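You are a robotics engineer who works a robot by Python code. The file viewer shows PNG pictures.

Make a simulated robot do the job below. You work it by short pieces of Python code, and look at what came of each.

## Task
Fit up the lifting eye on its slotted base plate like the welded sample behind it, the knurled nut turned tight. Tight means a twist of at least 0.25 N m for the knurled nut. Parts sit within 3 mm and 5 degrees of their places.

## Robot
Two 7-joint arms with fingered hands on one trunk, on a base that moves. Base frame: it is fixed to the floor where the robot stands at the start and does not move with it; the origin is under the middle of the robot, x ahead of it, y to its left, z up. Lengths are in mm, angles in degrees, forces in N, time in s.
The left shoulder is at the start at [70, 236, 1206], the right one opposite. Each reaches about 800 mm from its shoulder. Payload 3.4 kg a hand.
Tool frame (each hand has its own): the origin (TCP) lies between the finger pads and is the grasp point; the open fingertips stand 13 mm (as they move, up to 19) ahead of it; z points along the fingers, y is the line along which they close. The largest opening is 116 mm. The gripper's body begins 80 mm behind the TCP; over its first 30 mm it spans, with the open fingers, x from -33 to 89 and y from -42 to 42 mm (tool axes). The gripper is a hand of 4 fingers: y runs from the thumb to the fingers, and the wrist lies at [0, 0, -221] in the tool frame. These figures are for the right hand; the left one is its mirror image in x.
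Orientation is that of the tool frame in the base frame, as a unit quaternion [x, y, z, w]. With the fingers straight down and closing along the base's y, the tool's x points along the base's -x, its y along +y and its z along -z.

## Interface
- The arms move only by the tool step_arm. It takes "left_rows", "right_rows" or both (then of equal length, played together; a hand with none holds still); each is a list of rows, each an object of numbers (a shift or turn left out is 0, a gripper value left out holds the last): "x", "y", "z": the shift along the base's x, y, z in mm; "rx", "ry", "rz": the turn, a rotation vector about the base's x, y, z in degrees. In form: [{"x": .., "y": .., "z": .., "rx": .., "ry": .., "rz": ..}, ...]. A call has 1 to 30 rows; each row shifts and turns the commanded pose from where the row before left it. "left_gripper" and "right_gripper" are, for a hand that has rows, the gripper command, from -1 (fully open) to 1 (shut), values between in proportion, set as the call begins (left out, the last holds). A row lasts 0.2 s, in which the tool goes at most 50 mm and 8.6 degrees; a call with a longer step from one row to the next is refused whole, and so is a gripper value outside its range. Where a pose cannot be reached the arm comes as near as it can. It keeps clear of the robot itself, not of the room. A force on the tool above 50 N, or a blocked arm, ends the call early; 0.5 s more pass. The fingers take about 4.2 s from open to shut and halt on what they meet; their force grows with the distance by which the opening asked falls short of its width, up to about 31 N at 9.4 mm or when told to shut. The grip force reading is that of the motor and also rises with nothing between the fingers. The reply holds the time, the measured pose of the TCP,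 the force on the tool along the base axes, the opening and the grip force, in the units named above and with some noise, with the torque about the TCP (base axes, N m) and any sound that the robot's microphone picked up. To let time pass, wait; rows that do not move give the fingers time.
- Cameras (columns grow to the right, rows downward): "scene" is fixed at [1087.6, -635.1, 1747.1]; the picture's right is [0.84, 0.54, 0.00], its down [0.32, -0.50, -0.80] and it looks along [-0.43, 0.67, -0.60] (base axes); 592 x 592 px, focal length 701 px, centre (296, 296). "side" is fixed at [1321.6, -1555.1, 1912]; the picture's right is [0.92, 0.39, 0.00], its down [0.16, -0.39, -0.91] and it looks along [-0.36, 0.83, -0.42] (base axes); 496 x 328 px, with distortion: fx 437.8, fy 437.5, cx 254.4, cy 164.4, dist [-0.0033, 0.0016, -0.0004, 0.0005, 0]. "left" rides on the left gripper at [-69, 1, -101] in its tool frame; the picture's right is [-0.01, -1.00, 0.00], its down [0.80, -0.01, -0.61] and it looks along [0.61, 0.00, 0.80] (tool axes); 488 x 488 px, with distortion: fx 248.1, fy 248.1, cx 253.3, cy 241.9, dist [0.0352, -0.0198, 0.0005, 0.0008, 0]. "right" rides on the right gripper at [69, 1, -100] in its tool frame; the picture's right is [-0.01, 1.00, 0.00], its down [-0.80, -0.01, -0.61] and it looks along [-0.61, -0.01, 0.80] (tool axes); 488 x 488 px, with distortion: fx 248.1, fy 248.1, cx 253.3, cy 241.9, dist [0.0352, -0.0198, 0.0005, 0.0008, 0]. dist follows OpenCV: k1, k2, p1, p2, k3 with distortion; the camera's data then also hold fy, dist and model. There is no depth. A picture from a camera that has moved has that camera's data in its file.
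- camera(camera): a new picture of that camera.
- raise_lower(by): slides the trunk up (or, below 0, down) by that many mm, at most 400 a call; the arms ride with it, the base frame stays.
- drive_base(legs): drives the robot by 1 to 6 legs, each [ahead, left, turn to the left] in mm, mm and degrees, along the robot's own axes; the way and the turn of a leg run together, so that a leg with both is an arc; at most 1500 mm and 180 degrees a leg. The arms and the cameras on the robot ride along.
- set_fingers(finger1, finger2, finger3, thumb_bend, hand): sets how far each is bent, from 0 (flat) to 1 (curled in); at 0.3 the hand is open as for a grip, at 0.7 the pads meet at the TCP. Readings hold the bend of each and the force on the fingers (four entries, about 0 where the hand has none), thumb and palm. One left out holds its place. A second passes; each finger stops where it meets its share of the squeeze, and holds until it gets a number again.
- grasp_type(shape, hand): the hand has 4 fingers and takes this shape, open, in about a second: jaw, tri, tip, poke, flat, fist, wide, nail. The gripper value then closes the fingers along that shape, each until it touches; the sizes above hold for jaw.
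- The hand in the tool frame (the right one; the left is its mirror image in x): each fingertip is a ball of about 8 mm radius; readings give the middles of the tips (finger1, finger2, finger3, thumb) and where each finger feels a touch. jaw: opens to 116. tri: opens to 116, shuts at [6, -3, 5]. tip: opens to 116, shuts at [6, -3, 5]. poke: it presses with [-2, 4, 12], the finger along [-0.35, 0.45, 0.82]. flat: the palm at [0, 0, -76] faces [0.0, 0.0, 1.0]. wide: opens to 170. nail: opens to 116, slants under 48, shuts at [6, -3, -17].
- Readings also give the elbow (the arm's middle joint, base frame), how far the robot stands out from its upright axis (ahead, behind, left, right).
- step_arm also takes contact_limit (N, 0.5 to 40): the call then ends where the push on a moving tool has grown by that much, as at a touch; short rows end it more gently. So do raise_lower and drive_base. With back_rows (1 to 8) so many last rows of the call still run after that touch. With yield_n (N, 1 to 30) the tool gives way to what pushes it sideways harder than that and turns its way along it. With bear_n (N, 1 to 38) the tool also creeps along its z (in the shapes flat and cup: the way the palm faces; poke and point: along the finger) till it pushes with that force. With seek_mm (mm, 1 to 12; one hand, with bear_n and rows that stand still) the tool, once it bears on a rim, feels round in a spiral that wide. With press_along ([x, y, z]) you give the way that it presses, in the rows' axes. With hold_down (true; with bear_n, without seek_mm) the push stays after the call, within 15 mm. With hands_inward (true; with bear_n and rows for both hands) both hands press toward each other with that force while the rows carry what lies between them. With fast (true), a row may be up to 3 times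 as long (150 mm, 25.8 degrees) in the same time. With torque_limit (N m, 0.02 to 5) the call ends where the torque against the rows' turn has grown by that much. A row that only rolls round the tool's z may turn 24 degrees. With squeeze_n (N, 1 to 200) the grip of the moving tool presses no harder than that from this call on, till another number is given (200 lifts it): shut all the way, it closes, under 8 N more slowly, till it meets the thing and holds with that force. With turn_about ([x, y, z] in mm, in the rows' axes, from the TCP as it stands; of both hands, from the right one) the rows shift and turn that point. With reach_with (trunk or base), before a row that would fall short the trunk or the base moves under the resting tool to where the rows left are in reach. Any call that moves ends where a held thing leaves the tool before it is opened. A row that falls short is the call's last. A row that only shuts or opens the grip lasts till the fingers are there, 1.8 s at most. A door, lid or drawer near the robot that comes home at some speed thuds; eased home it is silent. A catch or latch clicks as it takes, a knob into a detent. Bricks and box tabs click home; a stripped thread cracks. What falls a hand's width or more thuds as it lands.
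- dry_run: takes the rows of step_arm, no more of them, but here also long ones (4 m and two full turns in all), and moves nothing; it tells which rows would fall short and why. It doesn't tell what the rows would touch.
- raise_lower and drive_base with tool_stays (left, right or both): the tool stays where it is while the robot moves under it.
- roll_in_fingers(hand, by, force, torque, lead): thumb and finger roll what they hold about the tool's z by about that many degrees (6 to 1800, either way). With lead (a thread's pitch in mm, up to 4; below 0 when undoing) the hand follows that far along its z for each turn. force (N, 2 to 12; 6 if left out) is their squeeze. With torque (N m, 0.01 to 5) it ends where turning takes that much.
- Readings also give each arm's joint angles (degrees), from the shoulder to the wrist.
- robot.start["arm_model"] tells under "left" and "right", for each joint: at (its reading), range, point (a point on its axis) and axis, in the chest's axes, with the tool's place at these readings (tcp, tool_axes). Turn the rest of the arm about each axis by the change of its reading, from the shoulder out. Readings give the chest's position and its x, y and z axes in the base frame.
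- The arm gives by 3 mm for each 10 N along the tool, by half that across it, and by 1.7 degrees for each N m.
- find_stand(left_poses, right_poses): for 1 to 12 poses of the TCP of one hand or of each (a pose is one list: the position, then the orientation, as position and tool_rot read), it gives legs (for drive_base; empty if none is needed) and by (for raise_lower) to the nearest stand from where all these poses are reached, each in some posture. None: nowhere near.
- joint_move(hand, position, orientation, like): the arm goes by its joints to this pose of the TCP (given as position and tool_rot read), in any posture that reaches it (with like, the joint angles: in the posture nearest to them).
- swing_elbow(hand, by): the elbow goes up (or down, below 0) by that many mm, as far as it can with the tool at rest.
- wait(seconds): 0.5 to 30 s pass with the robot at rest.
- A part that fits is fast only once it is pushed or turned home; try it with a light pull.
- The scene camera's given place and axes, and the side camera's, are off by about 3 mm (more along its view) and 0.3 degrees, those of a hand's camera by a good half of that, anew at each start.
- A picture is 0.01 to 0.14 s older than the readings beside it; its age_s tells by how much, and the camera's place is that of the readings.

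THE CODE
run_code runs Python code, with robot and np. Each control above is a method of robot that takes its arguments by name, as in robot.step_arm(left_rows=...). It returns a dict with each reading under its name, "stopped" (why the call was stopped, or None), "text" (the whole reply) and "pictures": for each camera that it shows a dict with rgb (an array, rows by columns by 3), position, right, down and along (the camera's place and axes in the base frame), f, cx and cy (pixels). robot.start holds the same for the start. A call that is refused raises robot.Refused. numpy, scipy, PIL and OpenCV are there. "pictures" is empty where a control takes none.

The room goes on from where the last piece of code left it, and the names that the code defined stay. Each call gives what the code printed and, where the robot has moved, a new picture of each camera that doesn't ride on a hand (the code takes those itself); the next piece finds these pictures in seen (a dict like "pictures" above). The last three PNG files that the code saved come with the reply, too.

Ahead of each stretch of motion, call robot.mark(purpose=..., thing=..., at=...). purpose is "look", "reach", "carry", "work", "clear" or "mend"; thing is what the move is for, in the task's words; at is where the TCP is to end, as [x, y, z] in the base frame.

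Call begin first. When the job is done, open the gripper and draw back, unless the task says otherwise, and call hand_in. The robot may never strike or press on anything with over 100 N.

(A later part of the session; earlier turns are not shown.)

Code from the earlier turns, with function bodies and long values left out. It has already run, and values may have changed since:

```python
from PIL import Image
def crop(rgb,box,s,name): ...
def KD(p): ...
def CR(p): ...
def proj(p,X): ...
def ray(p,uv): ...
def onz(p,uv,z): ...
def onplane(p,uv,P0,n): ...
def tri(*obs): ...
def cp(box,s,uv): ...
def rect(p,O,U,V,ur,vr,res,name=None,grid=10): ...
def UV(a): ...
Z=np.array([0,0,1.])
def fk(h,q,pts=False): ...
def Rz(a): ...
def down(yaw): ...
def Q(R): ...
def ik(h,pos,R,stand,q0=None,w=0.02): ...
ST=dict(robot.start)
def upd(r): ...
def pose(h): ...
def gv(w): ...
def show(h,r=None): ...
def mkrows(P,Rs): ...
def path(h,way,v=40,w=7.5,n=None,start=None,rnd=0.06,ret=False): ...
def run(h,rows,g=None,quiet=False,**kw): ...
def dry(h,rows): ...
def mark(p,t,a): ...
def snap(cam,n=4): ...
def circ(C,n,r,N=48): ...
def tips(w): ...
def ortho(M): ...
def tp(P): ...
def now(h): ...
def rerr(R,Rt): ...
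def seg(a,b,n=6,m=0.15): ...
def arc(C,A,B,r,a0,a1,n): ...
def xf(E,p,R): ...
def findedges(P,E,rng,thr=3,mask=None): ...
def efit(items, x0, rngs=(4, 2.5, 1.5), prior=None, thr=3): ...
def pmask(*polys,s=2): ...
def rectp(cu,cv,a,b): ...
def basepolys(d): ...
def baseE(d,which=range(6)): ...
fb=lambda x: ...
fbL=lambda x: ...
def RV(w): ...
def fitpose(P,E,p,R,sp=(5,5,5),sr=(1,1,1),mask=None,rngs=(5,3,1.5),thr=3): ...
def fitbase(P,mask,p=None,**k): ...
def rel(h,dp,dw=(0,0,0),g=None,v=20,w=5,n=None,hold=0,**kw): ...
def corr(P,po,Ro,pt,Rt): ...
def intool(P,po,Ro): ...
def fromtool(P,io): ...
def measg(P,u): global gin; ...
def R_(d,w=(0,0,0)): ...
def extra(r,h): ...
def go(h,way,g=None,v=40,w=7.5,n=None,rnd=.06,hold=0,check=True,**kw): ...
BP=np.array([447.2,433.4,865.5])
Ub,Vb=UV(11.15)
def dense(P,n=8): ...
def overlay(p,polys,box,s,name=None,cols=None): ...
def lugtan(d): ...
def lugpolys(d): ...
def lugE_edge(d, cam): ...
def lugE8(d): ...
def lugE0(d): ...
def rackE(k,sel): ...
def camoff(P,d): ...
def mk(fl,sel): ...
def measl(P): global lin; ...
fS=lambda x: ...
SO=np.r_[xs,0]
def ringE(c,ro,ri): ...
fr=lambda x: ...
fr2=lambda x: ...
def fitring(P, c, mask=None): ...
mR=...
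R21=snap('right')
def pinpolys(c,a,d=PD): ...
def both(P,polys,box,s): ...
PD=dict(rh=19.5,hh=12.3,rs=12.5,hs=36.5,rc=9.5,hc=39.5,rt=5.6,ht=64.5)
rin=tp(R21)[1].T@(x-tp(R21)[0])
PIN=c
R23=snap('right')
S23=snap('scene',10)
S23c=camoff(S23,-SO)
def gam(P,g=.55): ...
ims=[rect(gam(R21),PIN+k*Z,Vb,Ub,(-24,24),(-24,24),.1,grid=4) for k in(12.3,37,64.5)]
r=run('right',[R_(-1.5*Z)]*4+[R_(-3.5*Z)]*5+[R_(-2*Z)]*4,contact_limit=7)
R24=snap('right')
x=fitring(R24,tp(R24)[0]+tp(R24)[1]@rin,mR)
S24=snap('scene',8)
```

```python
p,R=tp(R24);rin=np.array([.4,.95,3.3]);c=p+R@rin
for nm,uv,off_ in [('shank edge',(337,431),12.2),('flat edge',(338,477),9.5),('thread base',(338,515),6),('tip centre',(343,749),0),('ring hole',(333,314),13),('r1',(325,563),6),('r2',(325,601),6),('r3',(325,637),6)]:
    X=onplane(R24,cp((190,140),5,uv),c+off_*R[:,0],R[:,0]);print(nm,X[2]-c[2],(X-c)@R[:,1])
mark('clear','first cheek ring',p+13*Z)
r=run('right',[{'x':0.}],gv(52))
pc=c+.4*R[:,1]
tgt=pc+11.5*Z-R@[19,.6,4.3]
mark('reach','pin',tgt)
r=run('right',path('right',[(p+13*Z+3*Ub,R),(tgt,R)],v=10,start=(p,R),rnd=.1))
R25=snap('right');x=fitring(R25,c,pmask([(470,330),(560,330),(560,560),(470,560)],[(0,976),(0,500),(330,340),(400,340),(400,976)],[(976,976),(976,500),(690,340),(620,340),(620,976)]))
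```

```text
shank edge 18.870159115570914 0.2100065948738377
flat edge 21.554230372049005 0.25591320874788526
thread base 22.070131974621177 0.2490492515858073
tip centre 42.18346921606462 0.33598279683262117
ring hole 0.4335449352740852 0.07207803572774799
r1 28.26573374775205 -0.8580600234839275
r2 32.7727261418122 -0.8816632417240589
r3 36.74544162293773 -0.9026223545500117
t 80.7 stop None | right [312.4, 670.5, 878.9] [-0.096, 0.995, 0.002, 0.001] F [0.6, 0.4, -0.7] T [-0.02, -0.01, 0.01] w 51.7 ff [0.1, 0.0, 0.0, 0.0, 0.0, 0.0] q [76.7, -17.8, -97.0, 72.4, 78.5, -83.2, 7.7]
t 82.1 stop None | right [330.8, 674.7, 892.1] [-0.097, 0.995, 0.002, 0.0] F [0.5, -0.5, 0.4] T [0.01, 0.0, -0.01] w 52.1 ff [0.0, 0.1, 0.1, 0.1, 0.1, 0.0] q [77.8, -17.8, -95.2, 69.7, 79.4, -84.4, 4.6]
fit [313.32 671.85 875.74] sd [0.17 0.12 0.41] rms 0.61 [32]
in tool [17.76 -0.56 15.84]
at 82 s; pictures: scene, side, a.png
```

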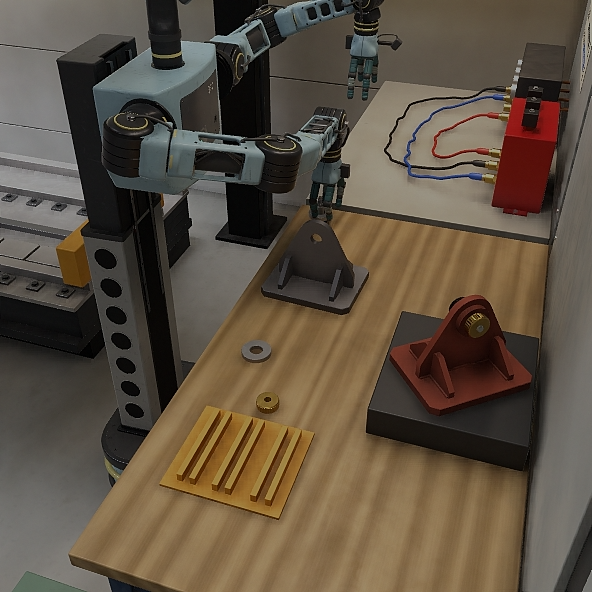

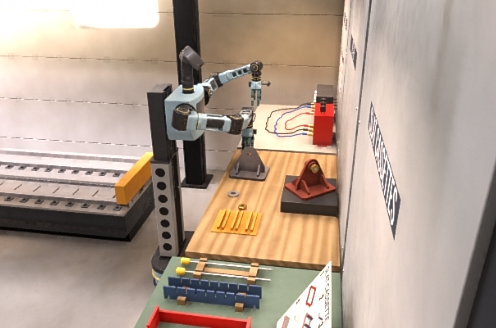

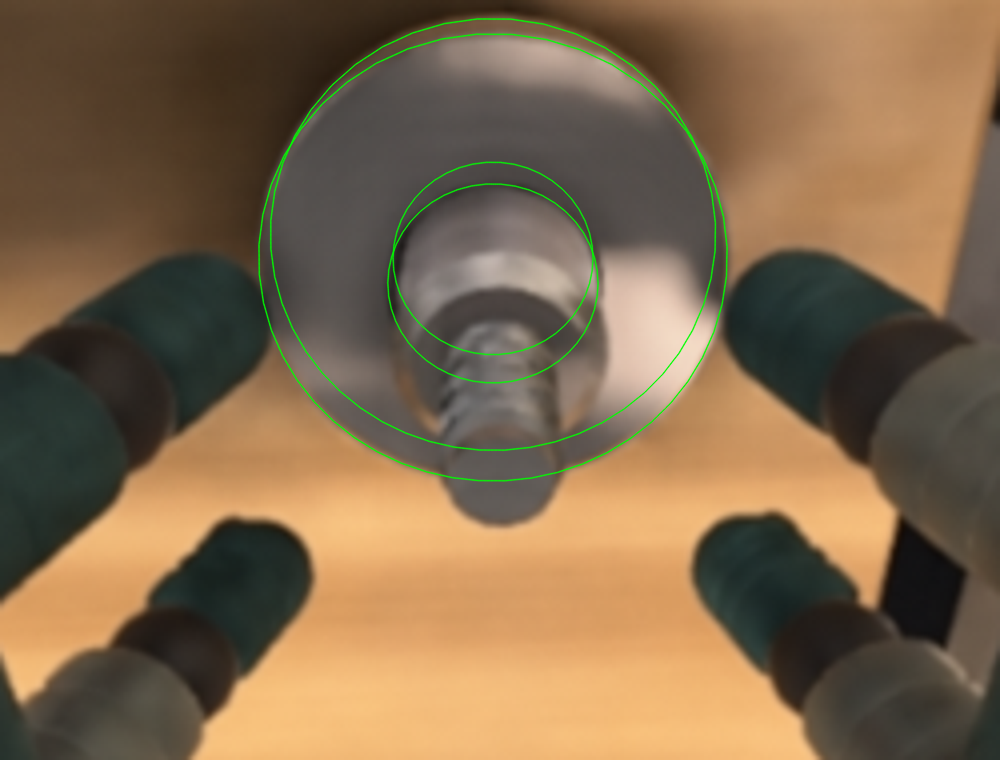

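```python
r=run('right',[R_(.8*Ub-.7*Vb)]+[{'x':0.}]*8,g=1,squeeze_n=26);print(r.get('right_touch'),r['right_fingertips'])
R26=snap('right');crop(R26['rgb'],(0,0,488,488),2,'a.png')
RH2=np.array([-Ub,Z,Vb]).T;LH2=np.array([-Ub,-Z,-Vb]).T;RH=np.array([Z,Ub,Vb]).T
stand=(43.5,402.8,17.3,1206)
print(ST['left_position'],ST['left_joint angles'],ST['chest position'])
for a,b,c_ in [(0,130,220),(-40,130,220),(0,100,220),(0,170,220),(0,70,107),(0,25,107)]:
    H=BP+a*Ub+b*Vb+c_*Z
    print(a,b,c_,'L',*ik('left',H,LH2,stand,[20,20,0,100,-80,90,-80]),'R',*ik('right',H-38*Vb+19*Ub,RH2,stand,[30,10,-20,100,90,-60,-80]))
```

```text
t 84.5 stop None | right [330.5, 676.2, 891.1] [-0.096, 0.995, 0.002, 0.001] F [-0.7, 1.1, 0.5] T [0.0, -0.02, 0.02] w 19.3 ff [1.9, 0.0, 0.1, 0.1, 1.5, 0.0] q [77.8, -17.9, -95.1, 69.3, 79.4, -84.4, 4.3]
[[18.6, 12.8, 3.4], None, None, [17.9, -11.9, 3.7]] [[19.0, 17.5, 4.3], [-19.1, 3.6, 4.0], [-19.4, -15.9, 3.8], [19.0, -18.7, 3.2]]
[267.3, 949.2, 1101.4] [-1.5, 89.1, 24.0, 106.0, -84.5, 111.8, -73.2] [46.6, 404.0, 1203.1]
0 130 220 L [ 22.12  40.72 -26.39 108.29 -50.48  64.13 -71.44] 0.040678165505353095 35.71210411769697 R [ 13.02  26.95 -19.   116.38 104.4  -57.32 -57.65] 0.003976210314511147 27.618659889174268
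-40 130 220 L [ 12.28  42.85 -20.16 117.79 -52.25  62.99 -69.71] 0.0037938287862121526 26.208380442281353 R [  5.31  27.43 -17.15 125.34 100.73 -56.26 -55.13] 0.01017193775732011 18.663286586705368
0 100 220 L [ 23.47  37.2  -29.34 109.29 -54.75  61.06 -69.03] 0.007047685806816128 34.713883397483826 R [  9.46  27.13 -12.44 117.17 106.57 -62.49 -58.76] 0.0035757957129127116 26.82816683537827
0 170 220 L [ 20.11  44.32 -21.97 105.99 -45.98  69.14 -74.05] 0.03714134584234821 38.00795292052915 R [ 16.64  22.59 -24.9  114.35  98.58 -54.1  -55.16] 0.002405103372525542 29.650164398884115
0 70 107 L [ 17.64  29.77 -35.96  95.91 -57.3   62.2  -86.51] 0.024327877379249796 48.087242330304804 R [  0.16  25.44 -10.75 103.47 112.06 -68.63 -81.5 ] 0.0024610562376661716 40.53333913281169
0 25 107 L [ 20.77  26.18 -42.24  95.32 -59.28  56.21 -85.59] 0.024732199582131187 48.675566977292064 R [ -2.52  26.93  -3.61 102.53 114.89 -75.11 -82.56] 0.005282043854195584 39.894713670684
at 85 s; pictures: scene, side, a.png
```

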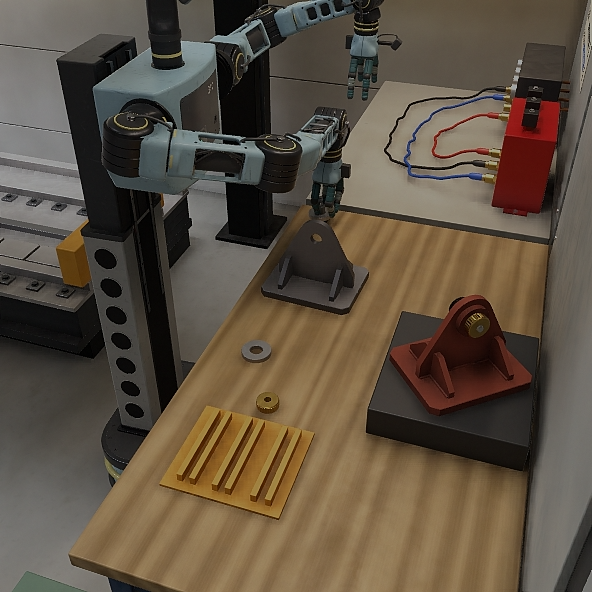

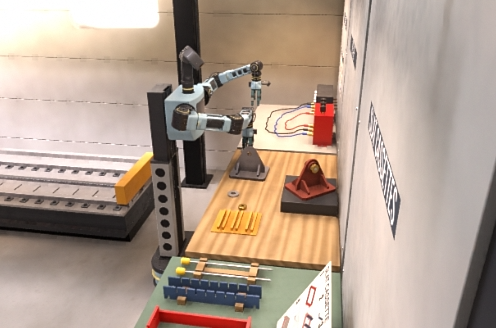

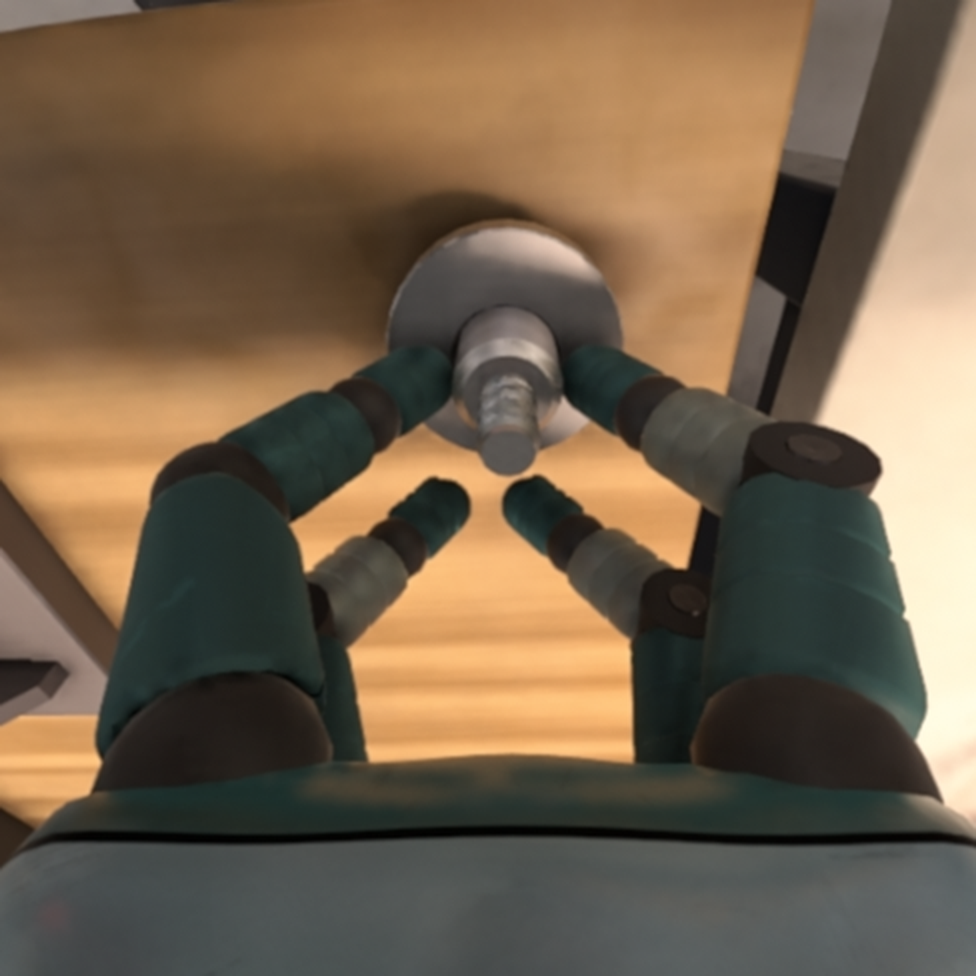

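```python
r=run('right',[{'x':0.}]*3,g=1);print(r.get('right_touch'),r['right_fingertips'],r['right_bend'],r['right_finger_force']);extra(r,'right')
R26=snap('right');crop(R26['rgb'],(0,0,488,488),2,'a.png')
```

```text
t 85.7 stop None | right [330.6, 676.1, 890.6] [-0.096, 0.995, 0.002, 0.001] F [-1.2, 0.5, 0.0] T [0.02, -0.01, 0.03] w 13.0 ff [20.3, 0.0, 0.0, 0.0, 20.7, 0.0] q [77.8, -17.9, -95.2, 69.4, 79.4, -84.4, 4.4]
[[19.0, 11.7, 3.4], None, None, [19.0, -11.7, 2.8]] [[19.1, 15.7, 4.3], [-19.4, 2.2, 4.1], [-18.8, -6.4, 3.1], [18.9, -17.4, 4.6]] [0.64, 0.73, 0.71, 0.63] 26.5
   mean F [0.04, 0.17, 0.28]
at 86 s; pictures: scene, side, a.png
```

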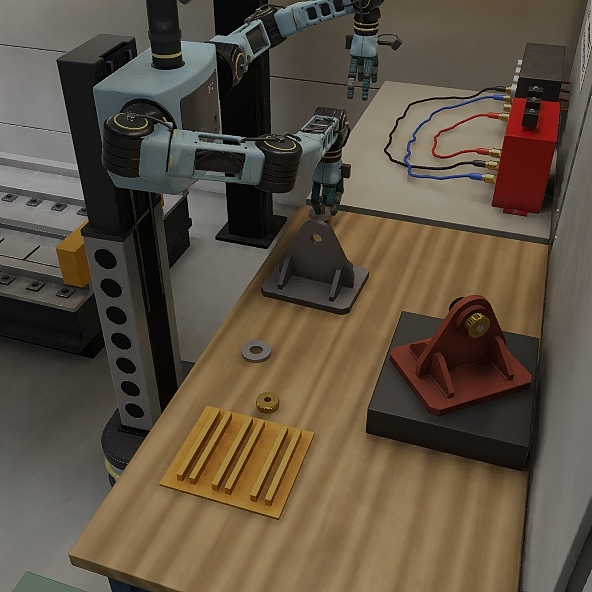

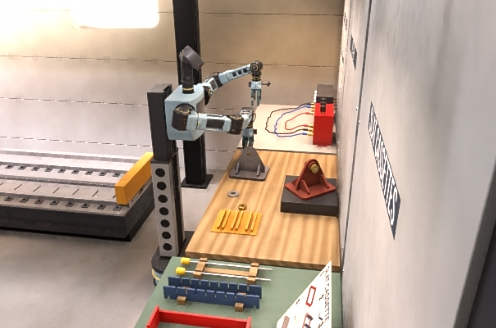

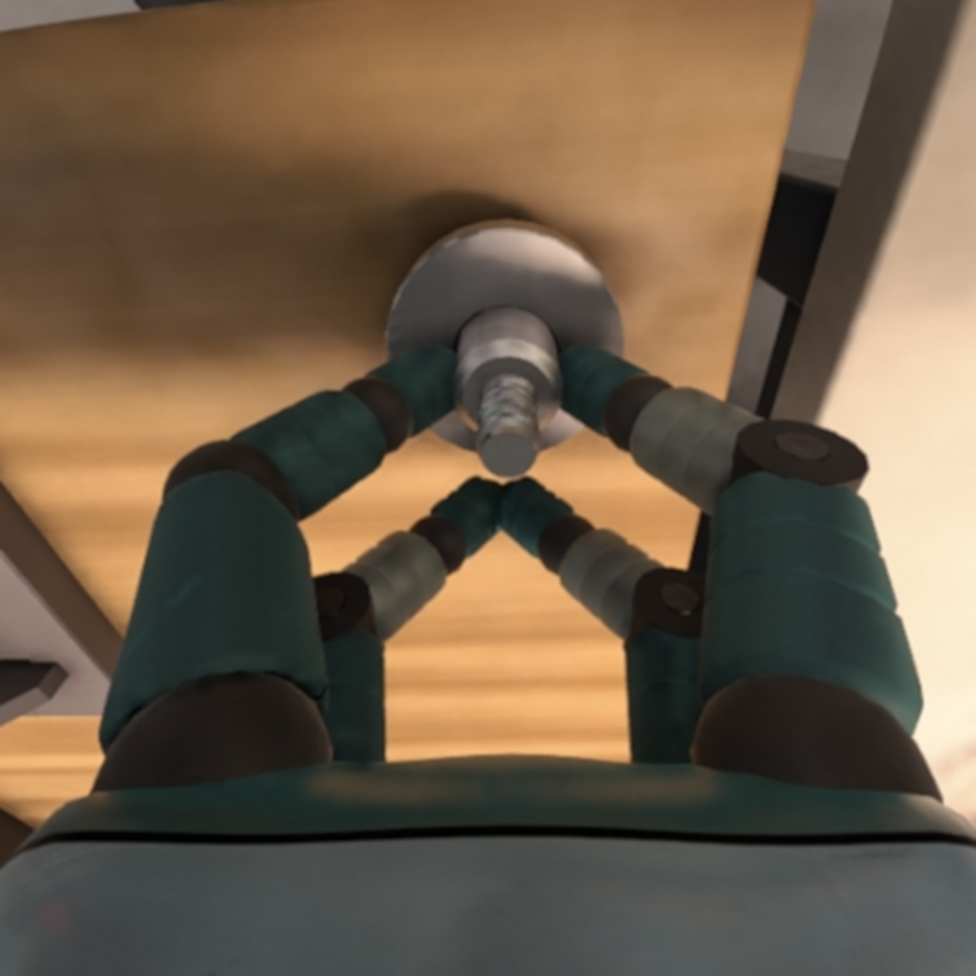

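```python
H=BP+140*Vb+222*Z
p,R=now('right')
rr=[R_(6*Z),R_(12*Z)]+path('right',[(H-37.3*Vb+19*Ub,RH2)],n=16,start=(p+18*Z,R))
lr=path('left',[(H+38*Vb,LH2)],n=18,start=now('left'))
t=robot.dry_run(left_rows=lr,right_rows=rr)['text'];print(t)
assert 'short' not in t
mark('carry','pin with its cheek ring',H-37.3*Vb+19*Ub)
r=upd(robot.step_arm(left_rows=lr,right_rows=rr,left_gripper=gv(46)));show('right');show('left');extra(r,'right');print(r['right_elbow'],r['left_elbow'])
R27=snap('right');L27=snap('left');crop(R27['rgb'],(0,0,488,488),2,'a.png');crop(L27['rgb'],(0,0,488,488),2,'b.png')
```

```text
every row is in reach
left fingertips at the last pose, as now bent (base frame): [[432.0, 604.0, 1022.0], [394.0, 597.0, 1022.0], [394.0, 596.0, 1154.0], [432.0, 604.0, 1154.0]]
right fingertips at the last pose, as now bent (base frame): [[425.0, 536.0, 1104.0], [462.0, 543.0, 1090.0], [462.0, 543.0, 1081.0], [425.0, 536.0, 1071.0]]
t 90.8 stop None | right [441.6, 535.6, 1088.7] [-0.07, 0.705, 0.703, -0.07] F [0.9, 0.0, -4.7] T [-0.02, -0.11, -0.02] w 13.6 ff [22.9, 0.0, 0.0, 0.0, 27.3, 0.0] q [32.0, 49.4, -45.5, 118.6, 130.7, -34.1, -70.2]
t 90.8 stop None | left [410.9, 604.6, 1088.2] [-0.069, 0.707, -0.701, 0.071] F [-1.1, -0.1, 0.4] T [0.02, -0.01, -0.02] w 46.0 ff [0.1, 0.0, 0.0, 0.0, 0.0, 0.0] q [-63.6, 121.6, 36.9, 108.6, 25.9, 59.5, -128.7]
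[355.7, 47.7, 1048.6] [118.2, 902.3, 1251.9]
at 91 s; pictures: scene, side, a.png, b.png
```

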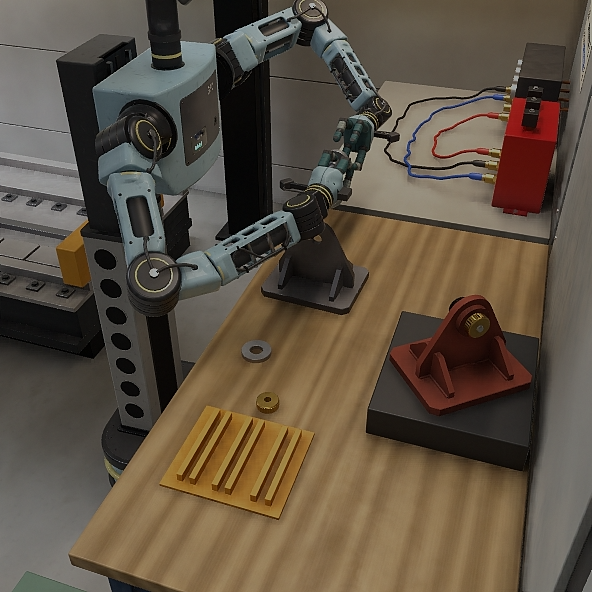

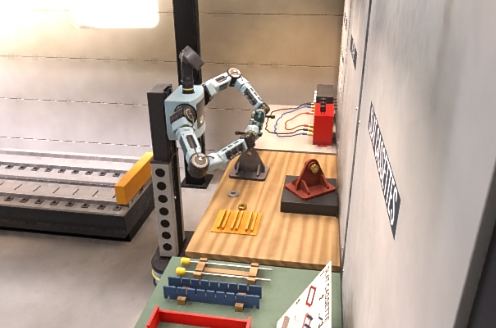

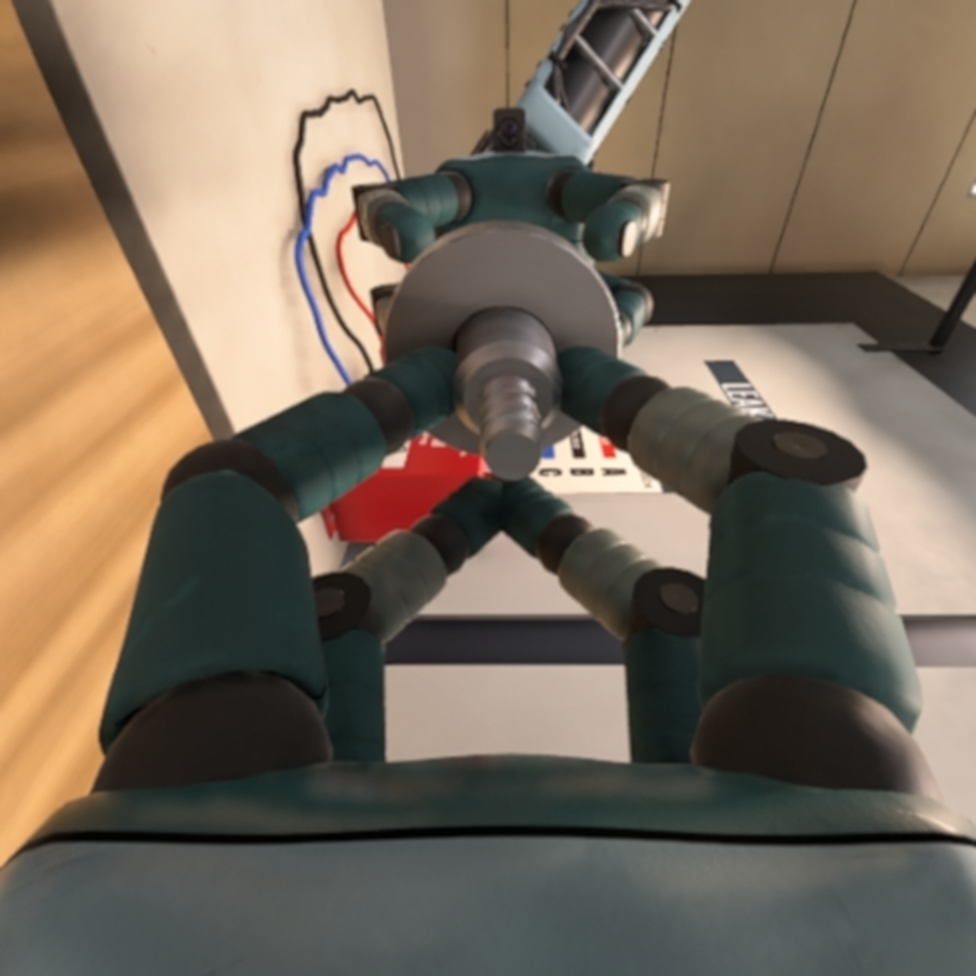

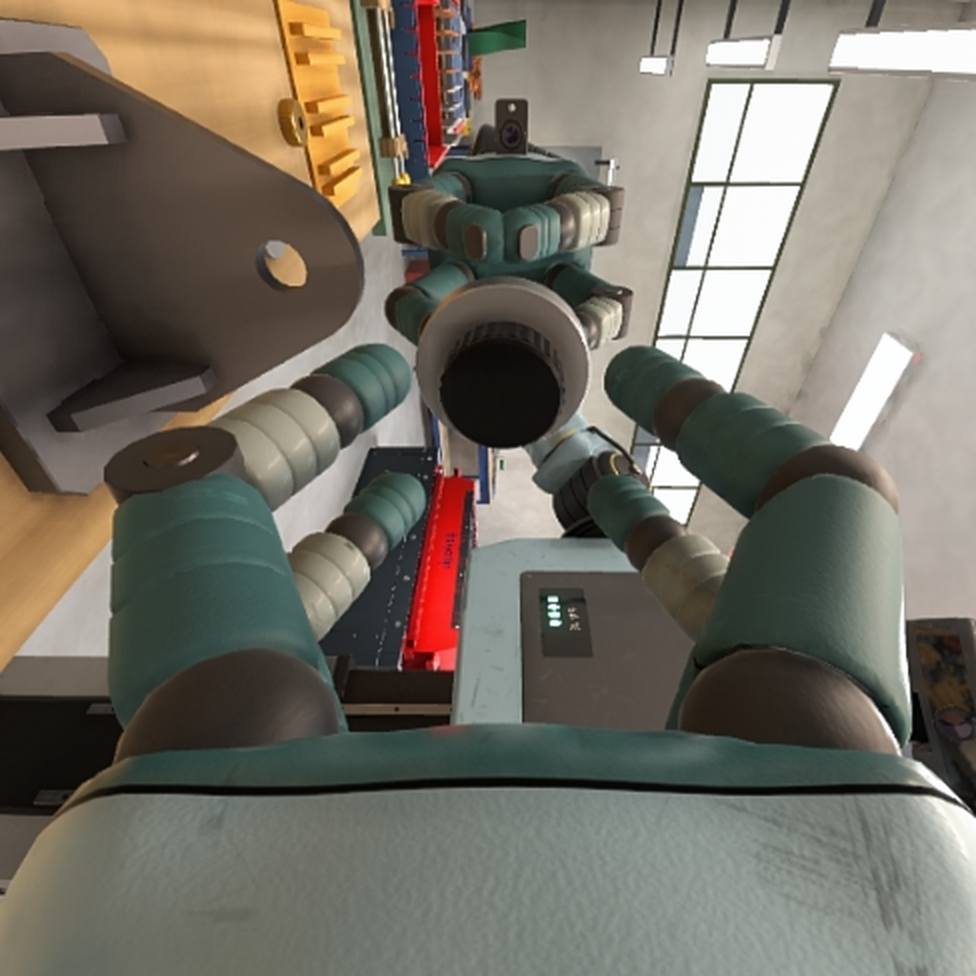

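```python
PD=dict(rh=19.3,hh=14,rs=12.1,hs=41,rc=9.5,hc=44,rt=5.9,ht=64)
p,R=tp(L27);pr,Rr=tp(R27)
Hh=pr+Rr@[19,-.6,37.3];print('pred',R.T@(Hh-p))
A,B,C=R.T
def headE(x):
    c=p+R@x[:3];return np.vstack([arc(c,A,B,x[3],-110,110,24),arc(c+x[4]*C,A,B,28.6,60,300,30),arc(c+(x[4]+8)*C,A,B,28.6,150,210,8)])
x=efit([(L27,headE,None)],np.r_[R.T@(Hh-p),18.5,14],rngs=(5,3,2,1.2),prior=lambda x:[(x[4]-14)*.5])
c=p+R@x[:3]
a=overlay(gam(L27),[circ(c,C,x[3]),circ(c+14*C,C,19.3),circ(c+x[4]*C,C,28.6),circ(c+(x[4]+8)*C,C,28.6)]+[circ(p+R@t,p+R@t-L27['position'],8) for t in tips(46)-[0,0,.8]],(140,120,370,290),5,'a.png')
EYE=BP+107*Z
dry('left',path('left',[(H,LH2),(EYE+85*Vb,LH2),(EYE+28*Vb,LH2)],start=now('left'),v=20,rnd=0))
```

```text
pred [ 2.23  1.28 37.27]
fit [ 1.69  2.07 35.19 18.23 16.75] sd [0.22 0.11 0.83 0.35 0.8 ] rms 0.50 [51]
13 rows: left hand would fall short: row 6, 7, 8, 9, 10, 11, 12 (row 6: joint 1, 2 at its end (1 is at the shoulder); short by 5.0 mm and 0.0 degrees; another posture of the arm reaches the last pose; with reach_with the robot looks for a place from which the rows are in reach)
left fingertips at the last pose, as now bent (base frame): [[462.0, 460.0, 941.0], [425.0, 452.0, 941.0], [425.0, 452.0, 1003.0], [462.0, 460.0, 1003.0]]
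at 91 s; pictures: scene, side, a.png
```

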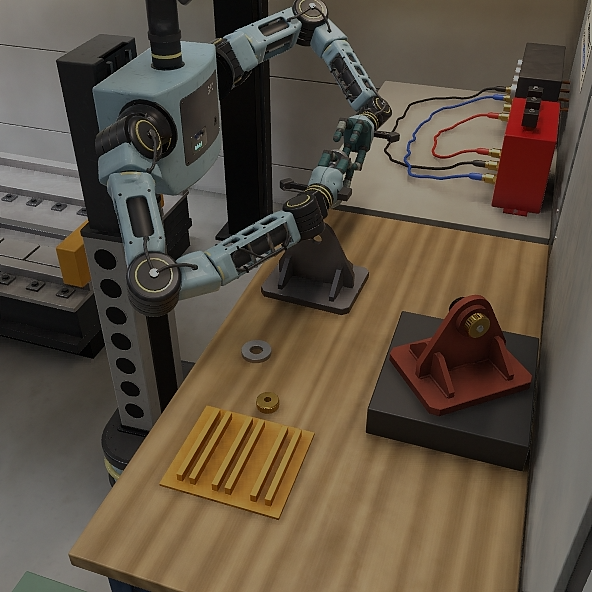

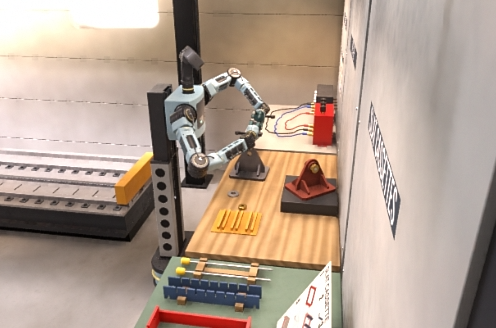

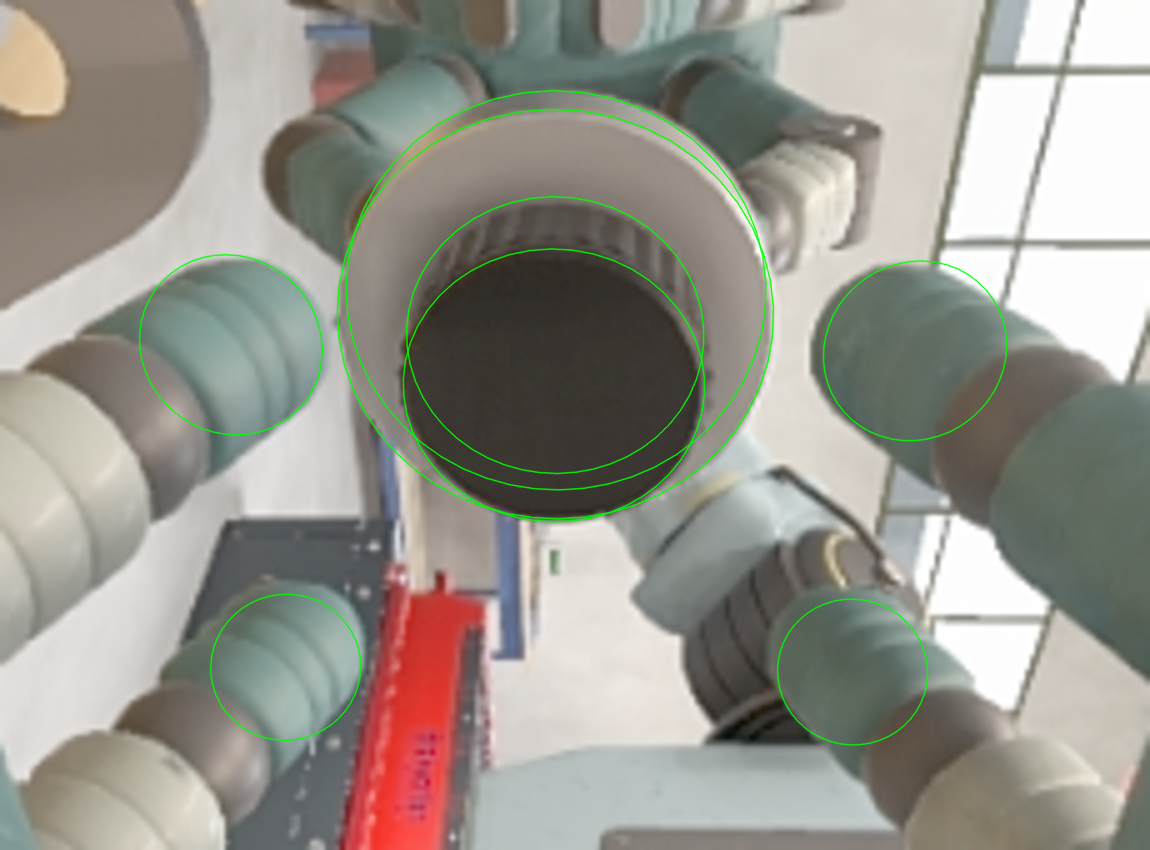

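```python
ql=np.array(ST['left_joint angles']);qr=np.array(ST['right_joint angles'])
def W(st,v): return Rz(st[2])@v+[st[0],st[1],st[3]]
for dz in (0,-115,-160,-200):
    for dv in (0,-60):
        st=(43.5+dv*Vb[0],402.8+dv*Vb[1],17.3,1204+dz)
        for nm,T in [('H',H),('eye',EYE+26*Vb)]:
            q,e,m=ik('left',T,LH2,st,ql,w=.005);print(dz,dv,nm,q.round(),round(e,1),round(m),W(st,fk('left',q,True)[2][3]).round())
st=(43.5,402.8,17.3,1204)
q2,e,m=ik('left',H+30*Vb,LH2,st,[20,40,-20,100,-50,70,-70]);print(q2)
for f in np.linspace(0,1,11):
    T,R_t=fk('left',ql+f*(q2-ql));T=W(st,T)-H;print(round(f,1),np.array([T@Ub,T@Vb,T[2]]).round(),rerr(Rz(17.3)@R_t,LH2).round())
```

```text
0 0 H [ -66.  129.   38.  108.   33.   57. -134.] 0.0 0 [ 149.  892. 1260.]
0 0 eye [ -66.  147.   31.  116.   61.   43. -161.] 72.3 0 [ 214.  844. 1279.]
0 -60 H [ -64.  122.   36.  104.   25.   65. -128.] 0.0 2 [ 128.  846. 1253.]
0 -60 eye [ -66.  147.   24.  111.   57.   54. -159.] 48.6 0 [ 224.  787. 1277.]
-115 0 H [ -50.  124.   42.  113.   30.   54. -114.] 0.0 16 [ 108.  896. 1182.]
-115 0 eye [ -66.  147.   41.  112.   57.   46. -149.] 7.9 0 [ 216.  841. 1168.]
-115 -60 H [ -48.  115.   40.  109.   21.   63. -108.] 0.0 18 [  88.  850. 1163.]
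-115 -60 eye [ -66.  139.   38.  110.   45.   52. -142.] 0.0 0 [ 197.  809. 1158.]
-160 0 H [ -43.  124.   42.  112.   31.   55. -108.] 0.0 23 [  98.  891. 1154.]
-160 0 eye [ -66.  143.   49.  112.   50.   42. -139.] 0.0 0 [ 202.  853. 1122.]
-160 -60 H [ -43.  115.   42.  108.   21.   63. -100.] 0.0 23 [  81.  848. 1128.]
-160 -60 eye [ -66.  131.   48.  113.   36.   47. -129.] 0.0 0 [ 171.  826. 1109.]
-200 0 H [ -40.  123.   46.  111.   30.   55. -100.] 0.0 24 [  92.  890. 1120.]
-200 0 eye [ -66.  138.   57.  114.   42.   38. -127.] 0.0 0 [ 186.  865. 1081.]
-200 -60 H [-38. 117.  42. 106.  23.  63. -95.] 0.0 28 [  78.  843. 1102.]
-200 -60 eye [ -55.  133.   43.  114.   41.   48. -127.] 0.0 11 [ 163.  818. 1102.]
[ 27.    52.83 -32.98 106.32 -35.7   63.39 -80.55]
0.0 [-8. 36.  4.] [ 1. -0.  0.]
0.1 [-2. 84.  7.] [ 4. -1.  5.]
0.2 [ -2. 124.   9.] [ 7. -0.  9.]
0.3 [ -5. 154.   8.] [ 7. -0. 13.]
0.4 [ -9. 173.   4.] [ 6.  1. 15.]
0.5 [-11. 179.  -2.] [ 5.  1. 16.]
0.6 [-11. 171.  -8.] [ 3.  2. 16.]
0.7 [ -8. 151. -13.] [ 1.  2. 14.]
0.8 [ -3. 119. -13.] [-1.  2. 11.]
0.9 [ 0. 78. -9.] [-1.  1.  6.]
1.0 [ 0. 30. -0.] [-0. -0. -0.]
at 91 s; pictures: none, as the robot has not moved
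```

```python
HD=c.copy()
T=HD+28*Vb
q2,e,m=ik('left',T,LH2,st,[20,40,-20,100,-50,70,-70]);print(q2)
mark('reach','pin head',HD)
r=upd(robot.joint_move(hand='left',position=T.tolist(),orientation=Q(LH2),like=q2.tolist()));show('left');show('right');extra(r,'left')
def fithead(P,c0,mask=None,name='a.png',gap=16):
    p,R=tp(P);A,B,C=R.T
    def headE(x):
        c=p+R@x[:3];return np.vstack([arc(c,A,B,18.3,-110,110,24),arc(c+x[3]*C,A,B,28.6,60,300,30),arc(c+(x[3]+8)*C,A,B,28.6,150,210,8)])
    x=efit([(P,headE,mask)],np.r_[R.T@(c0-p),gap],rngs=(5,3,2,1.2),prior=lambda x:[(x[3]-gap)*.5]);c=p+R@x[:3]
    overlay(gam(P),[circ(c,C,18.3),circ(c+14*C,C,18.5),circ(c+x[3]*C,C,28.6),circ(c+(x[3]+8)*C,C,28.6)],(140,120,370,290),5,name)
    return c,x
L28=snap('left');c,x=fithead(L28,HD);p,R=tp(L28);print(R.T@(HD-p),rerr(R,LH2))
dry('left',path('left',[(H,LH2),(EYE+85*Vb,LH2),(EYE+26*Vb,LH2)],start=now('left'),v=20,rnd=0))
```

```text
[ 27.17  54.15 -34.15 107.23 -34.41  62.41 -81.6 ]
t 93.6 stop None | left [411.6, 597.9, 1086.9] [-0.071, 0.705, -0.703, 0.067] F [1.1, 0.9, -0.3] T [0.0, 0.02, -0.04] w 45.8 ff [0.0, 0.1, 0.0, 0.0, 0.0, 0.0] q [28.2, 56.9, -36.1, 109.0, -31.9, 60.7, -82.7]
t 93.6 stop None | right [441.7, 535.4, 1088.9] [-0.07, 0.704, 0.703, -0.071] F [0.2, -1.1, -4.4] T [-0.05, -0.12, -0.01] w 13.5 ff [22.9, 0.0, 0.0, 0.0, 27.1, 0.0] q [31.6, 49.2, -45.3, 118.5, 131.0, -34.2, -70.6]
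fit [ 0.16  0.67 29.18 16.92] sd [0.22 0.11 0.4  0.53] rms 0.51 [56]
[-1.21  0.47 29.39] [-0.09  0.28 -0.09]
13 rows: every row is in reach
left fingertips at the last pose, as now bent (base frame): [[463.0, 457.0, 941.0], [426.0, 450.0, 941.0], [426.0, 449.0, 1003.0], [463.0, 457.0, 1003.0]]
at 94 s; pictures: scene, side, a.png
```

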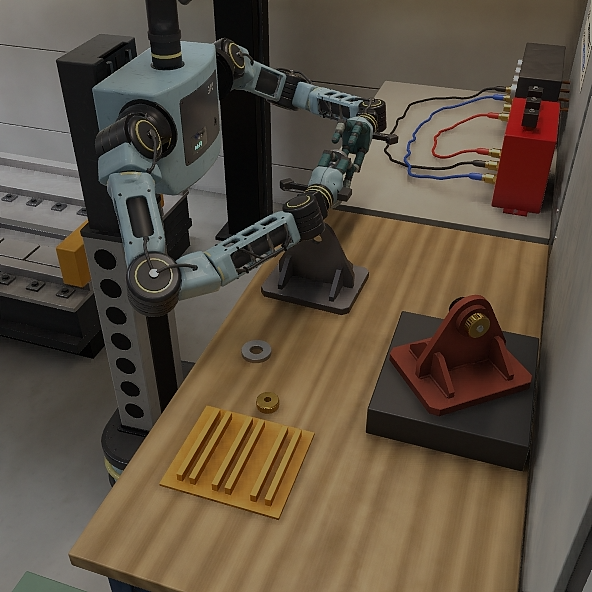

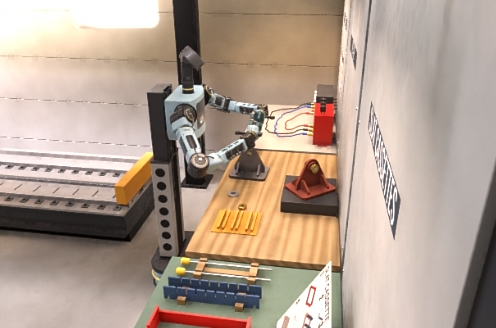

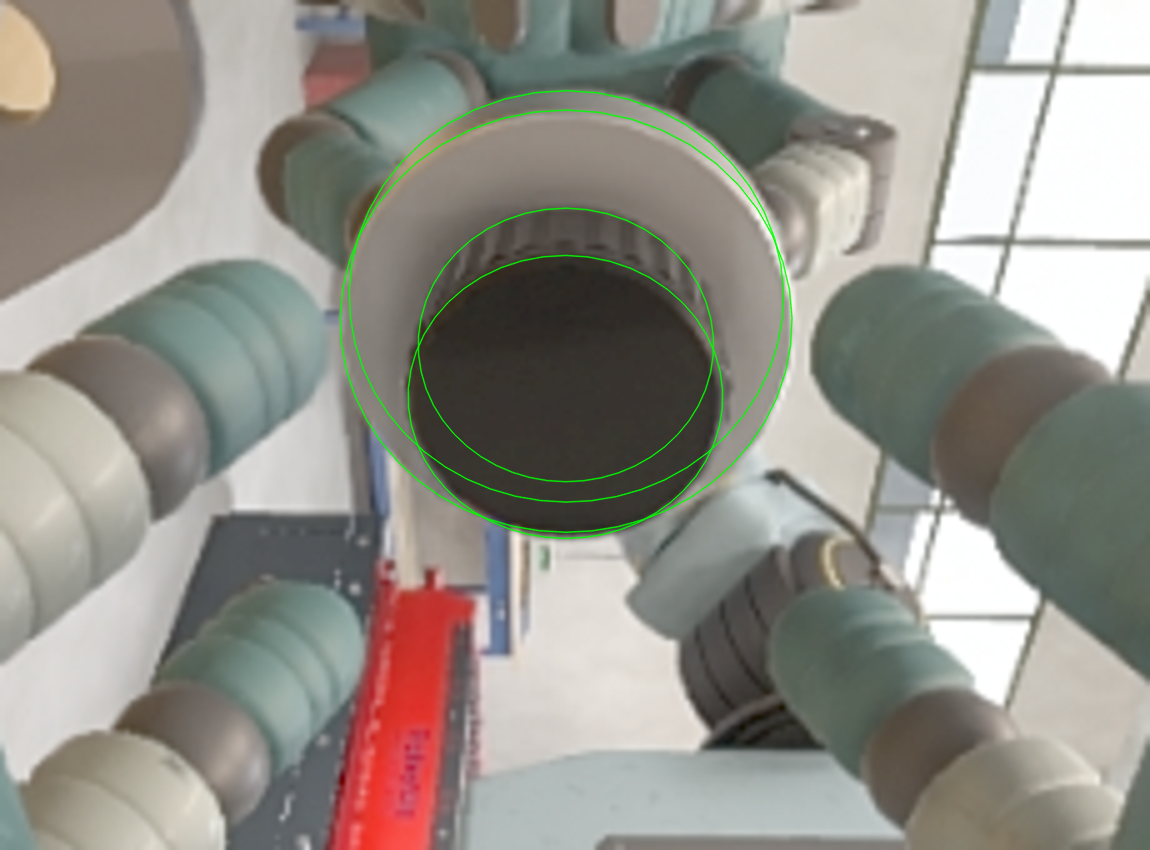

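```python
r=rel('left',R@[.1,.3,30.3],g=gv(36),v=12)
L29=snap('left')
mH=pmask([(0,976),(0,500),(320,335),(410,335),(445,380),(425,440),(450,480),(450,520),(400,600),(340,976)],[(976,976),(976,500),(700,335),(610,335),(575,385),(595,440),(568,480),(568,520),(620,600),(680,976)])
c,x=fithead(L29,c,mH,'b.png');show('right')
assert abs(x[0])<2.5 and abs(x[1])<2.5 and -4<x[2]<1.5 and max(r['left_finger forces'])<1
r=run('left',[{'x':0.}],g=1,squeeze_n=24);print(r.get('left_touch'),r['left_fingertips']);show('right')
L30=snap('left');R30=snap('right');crop(L30['rgb'],(0,0,488,488),2,'a.png');crop(R30['rgb'],(0,0,488,488),2,'c.png')
```

```text
t 95.7 stop None | left [416.7, 567.1, 1087.4] [-0.071, 0.705, -0.703, 0.067] F [1.0, -1.1, 0.5] T [0.01, 0.0, 0.04] w 36.7 ff [0.0, 0.1, 0.0, 0.0, 0.1, 0.0] q [29.8, 53.8, -38.9, 111.1, -35.5, 56.3, -80.3]
fit [-0.97 -0.51 -1.48 15.95] sd [0.48 0.21 0.6  0.93] rms 0.48 [26]
t 95.7 stop None | right [441.9, 535.3, 1088.8] [-0.07, 0.704, 0.703, -0.071] F [-0.9, 1.0, -4.7] T [-0.07, -0.11, 0.01] w 13.2 ff [23.0, 0.0, 0.1, 0.0, 27.2, 0.0] q [31.6, 49.2, -45.2, 118.5, 131.0, -34.3, -70.6]
t 98.4 stop None | left [416.6, 567.6, 1085.1] [-0.072, 0.704, -0.703, 0.068] F [0.2, -0.9, -0.1] T [0.01, -0.02, -0.06] w 24.0 ff [16.7, 14.4, 13.5, 0.0, 13.9, 0.0] q [29.8, 53.7, -39.0, 111.0, -35.6, 56.3, -80.4]
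[[-15.2, 8.5, 2.9], [15.5, 7.1, 2.3], [14.3, -14.8, 2.8], [-14.5, -14.8, 1.8]] [[-19.3, 12.0, 3.2], [19.0, 9.9, 3.0], [18.9, -17.5, 3.0], [-19.0, -18.6, 3.3]]
t 98.4 stop None | right [441.9, 535.1, 1089.5] [-0.07, 0.703, 0.704, -0.071] F [-0.5, 1.2, -1.4] T [-0.03, -0.05, -0.03] w 13.1 ff [24.8, 0.0, 0.0, 0.1, 26.4, 0.0] q [31.6, 49.1, -45.2, 118.5, 131.1, -34.2, -70.6]
at 98 s; pictures: scene, side, b.png, a.png, c.png
```

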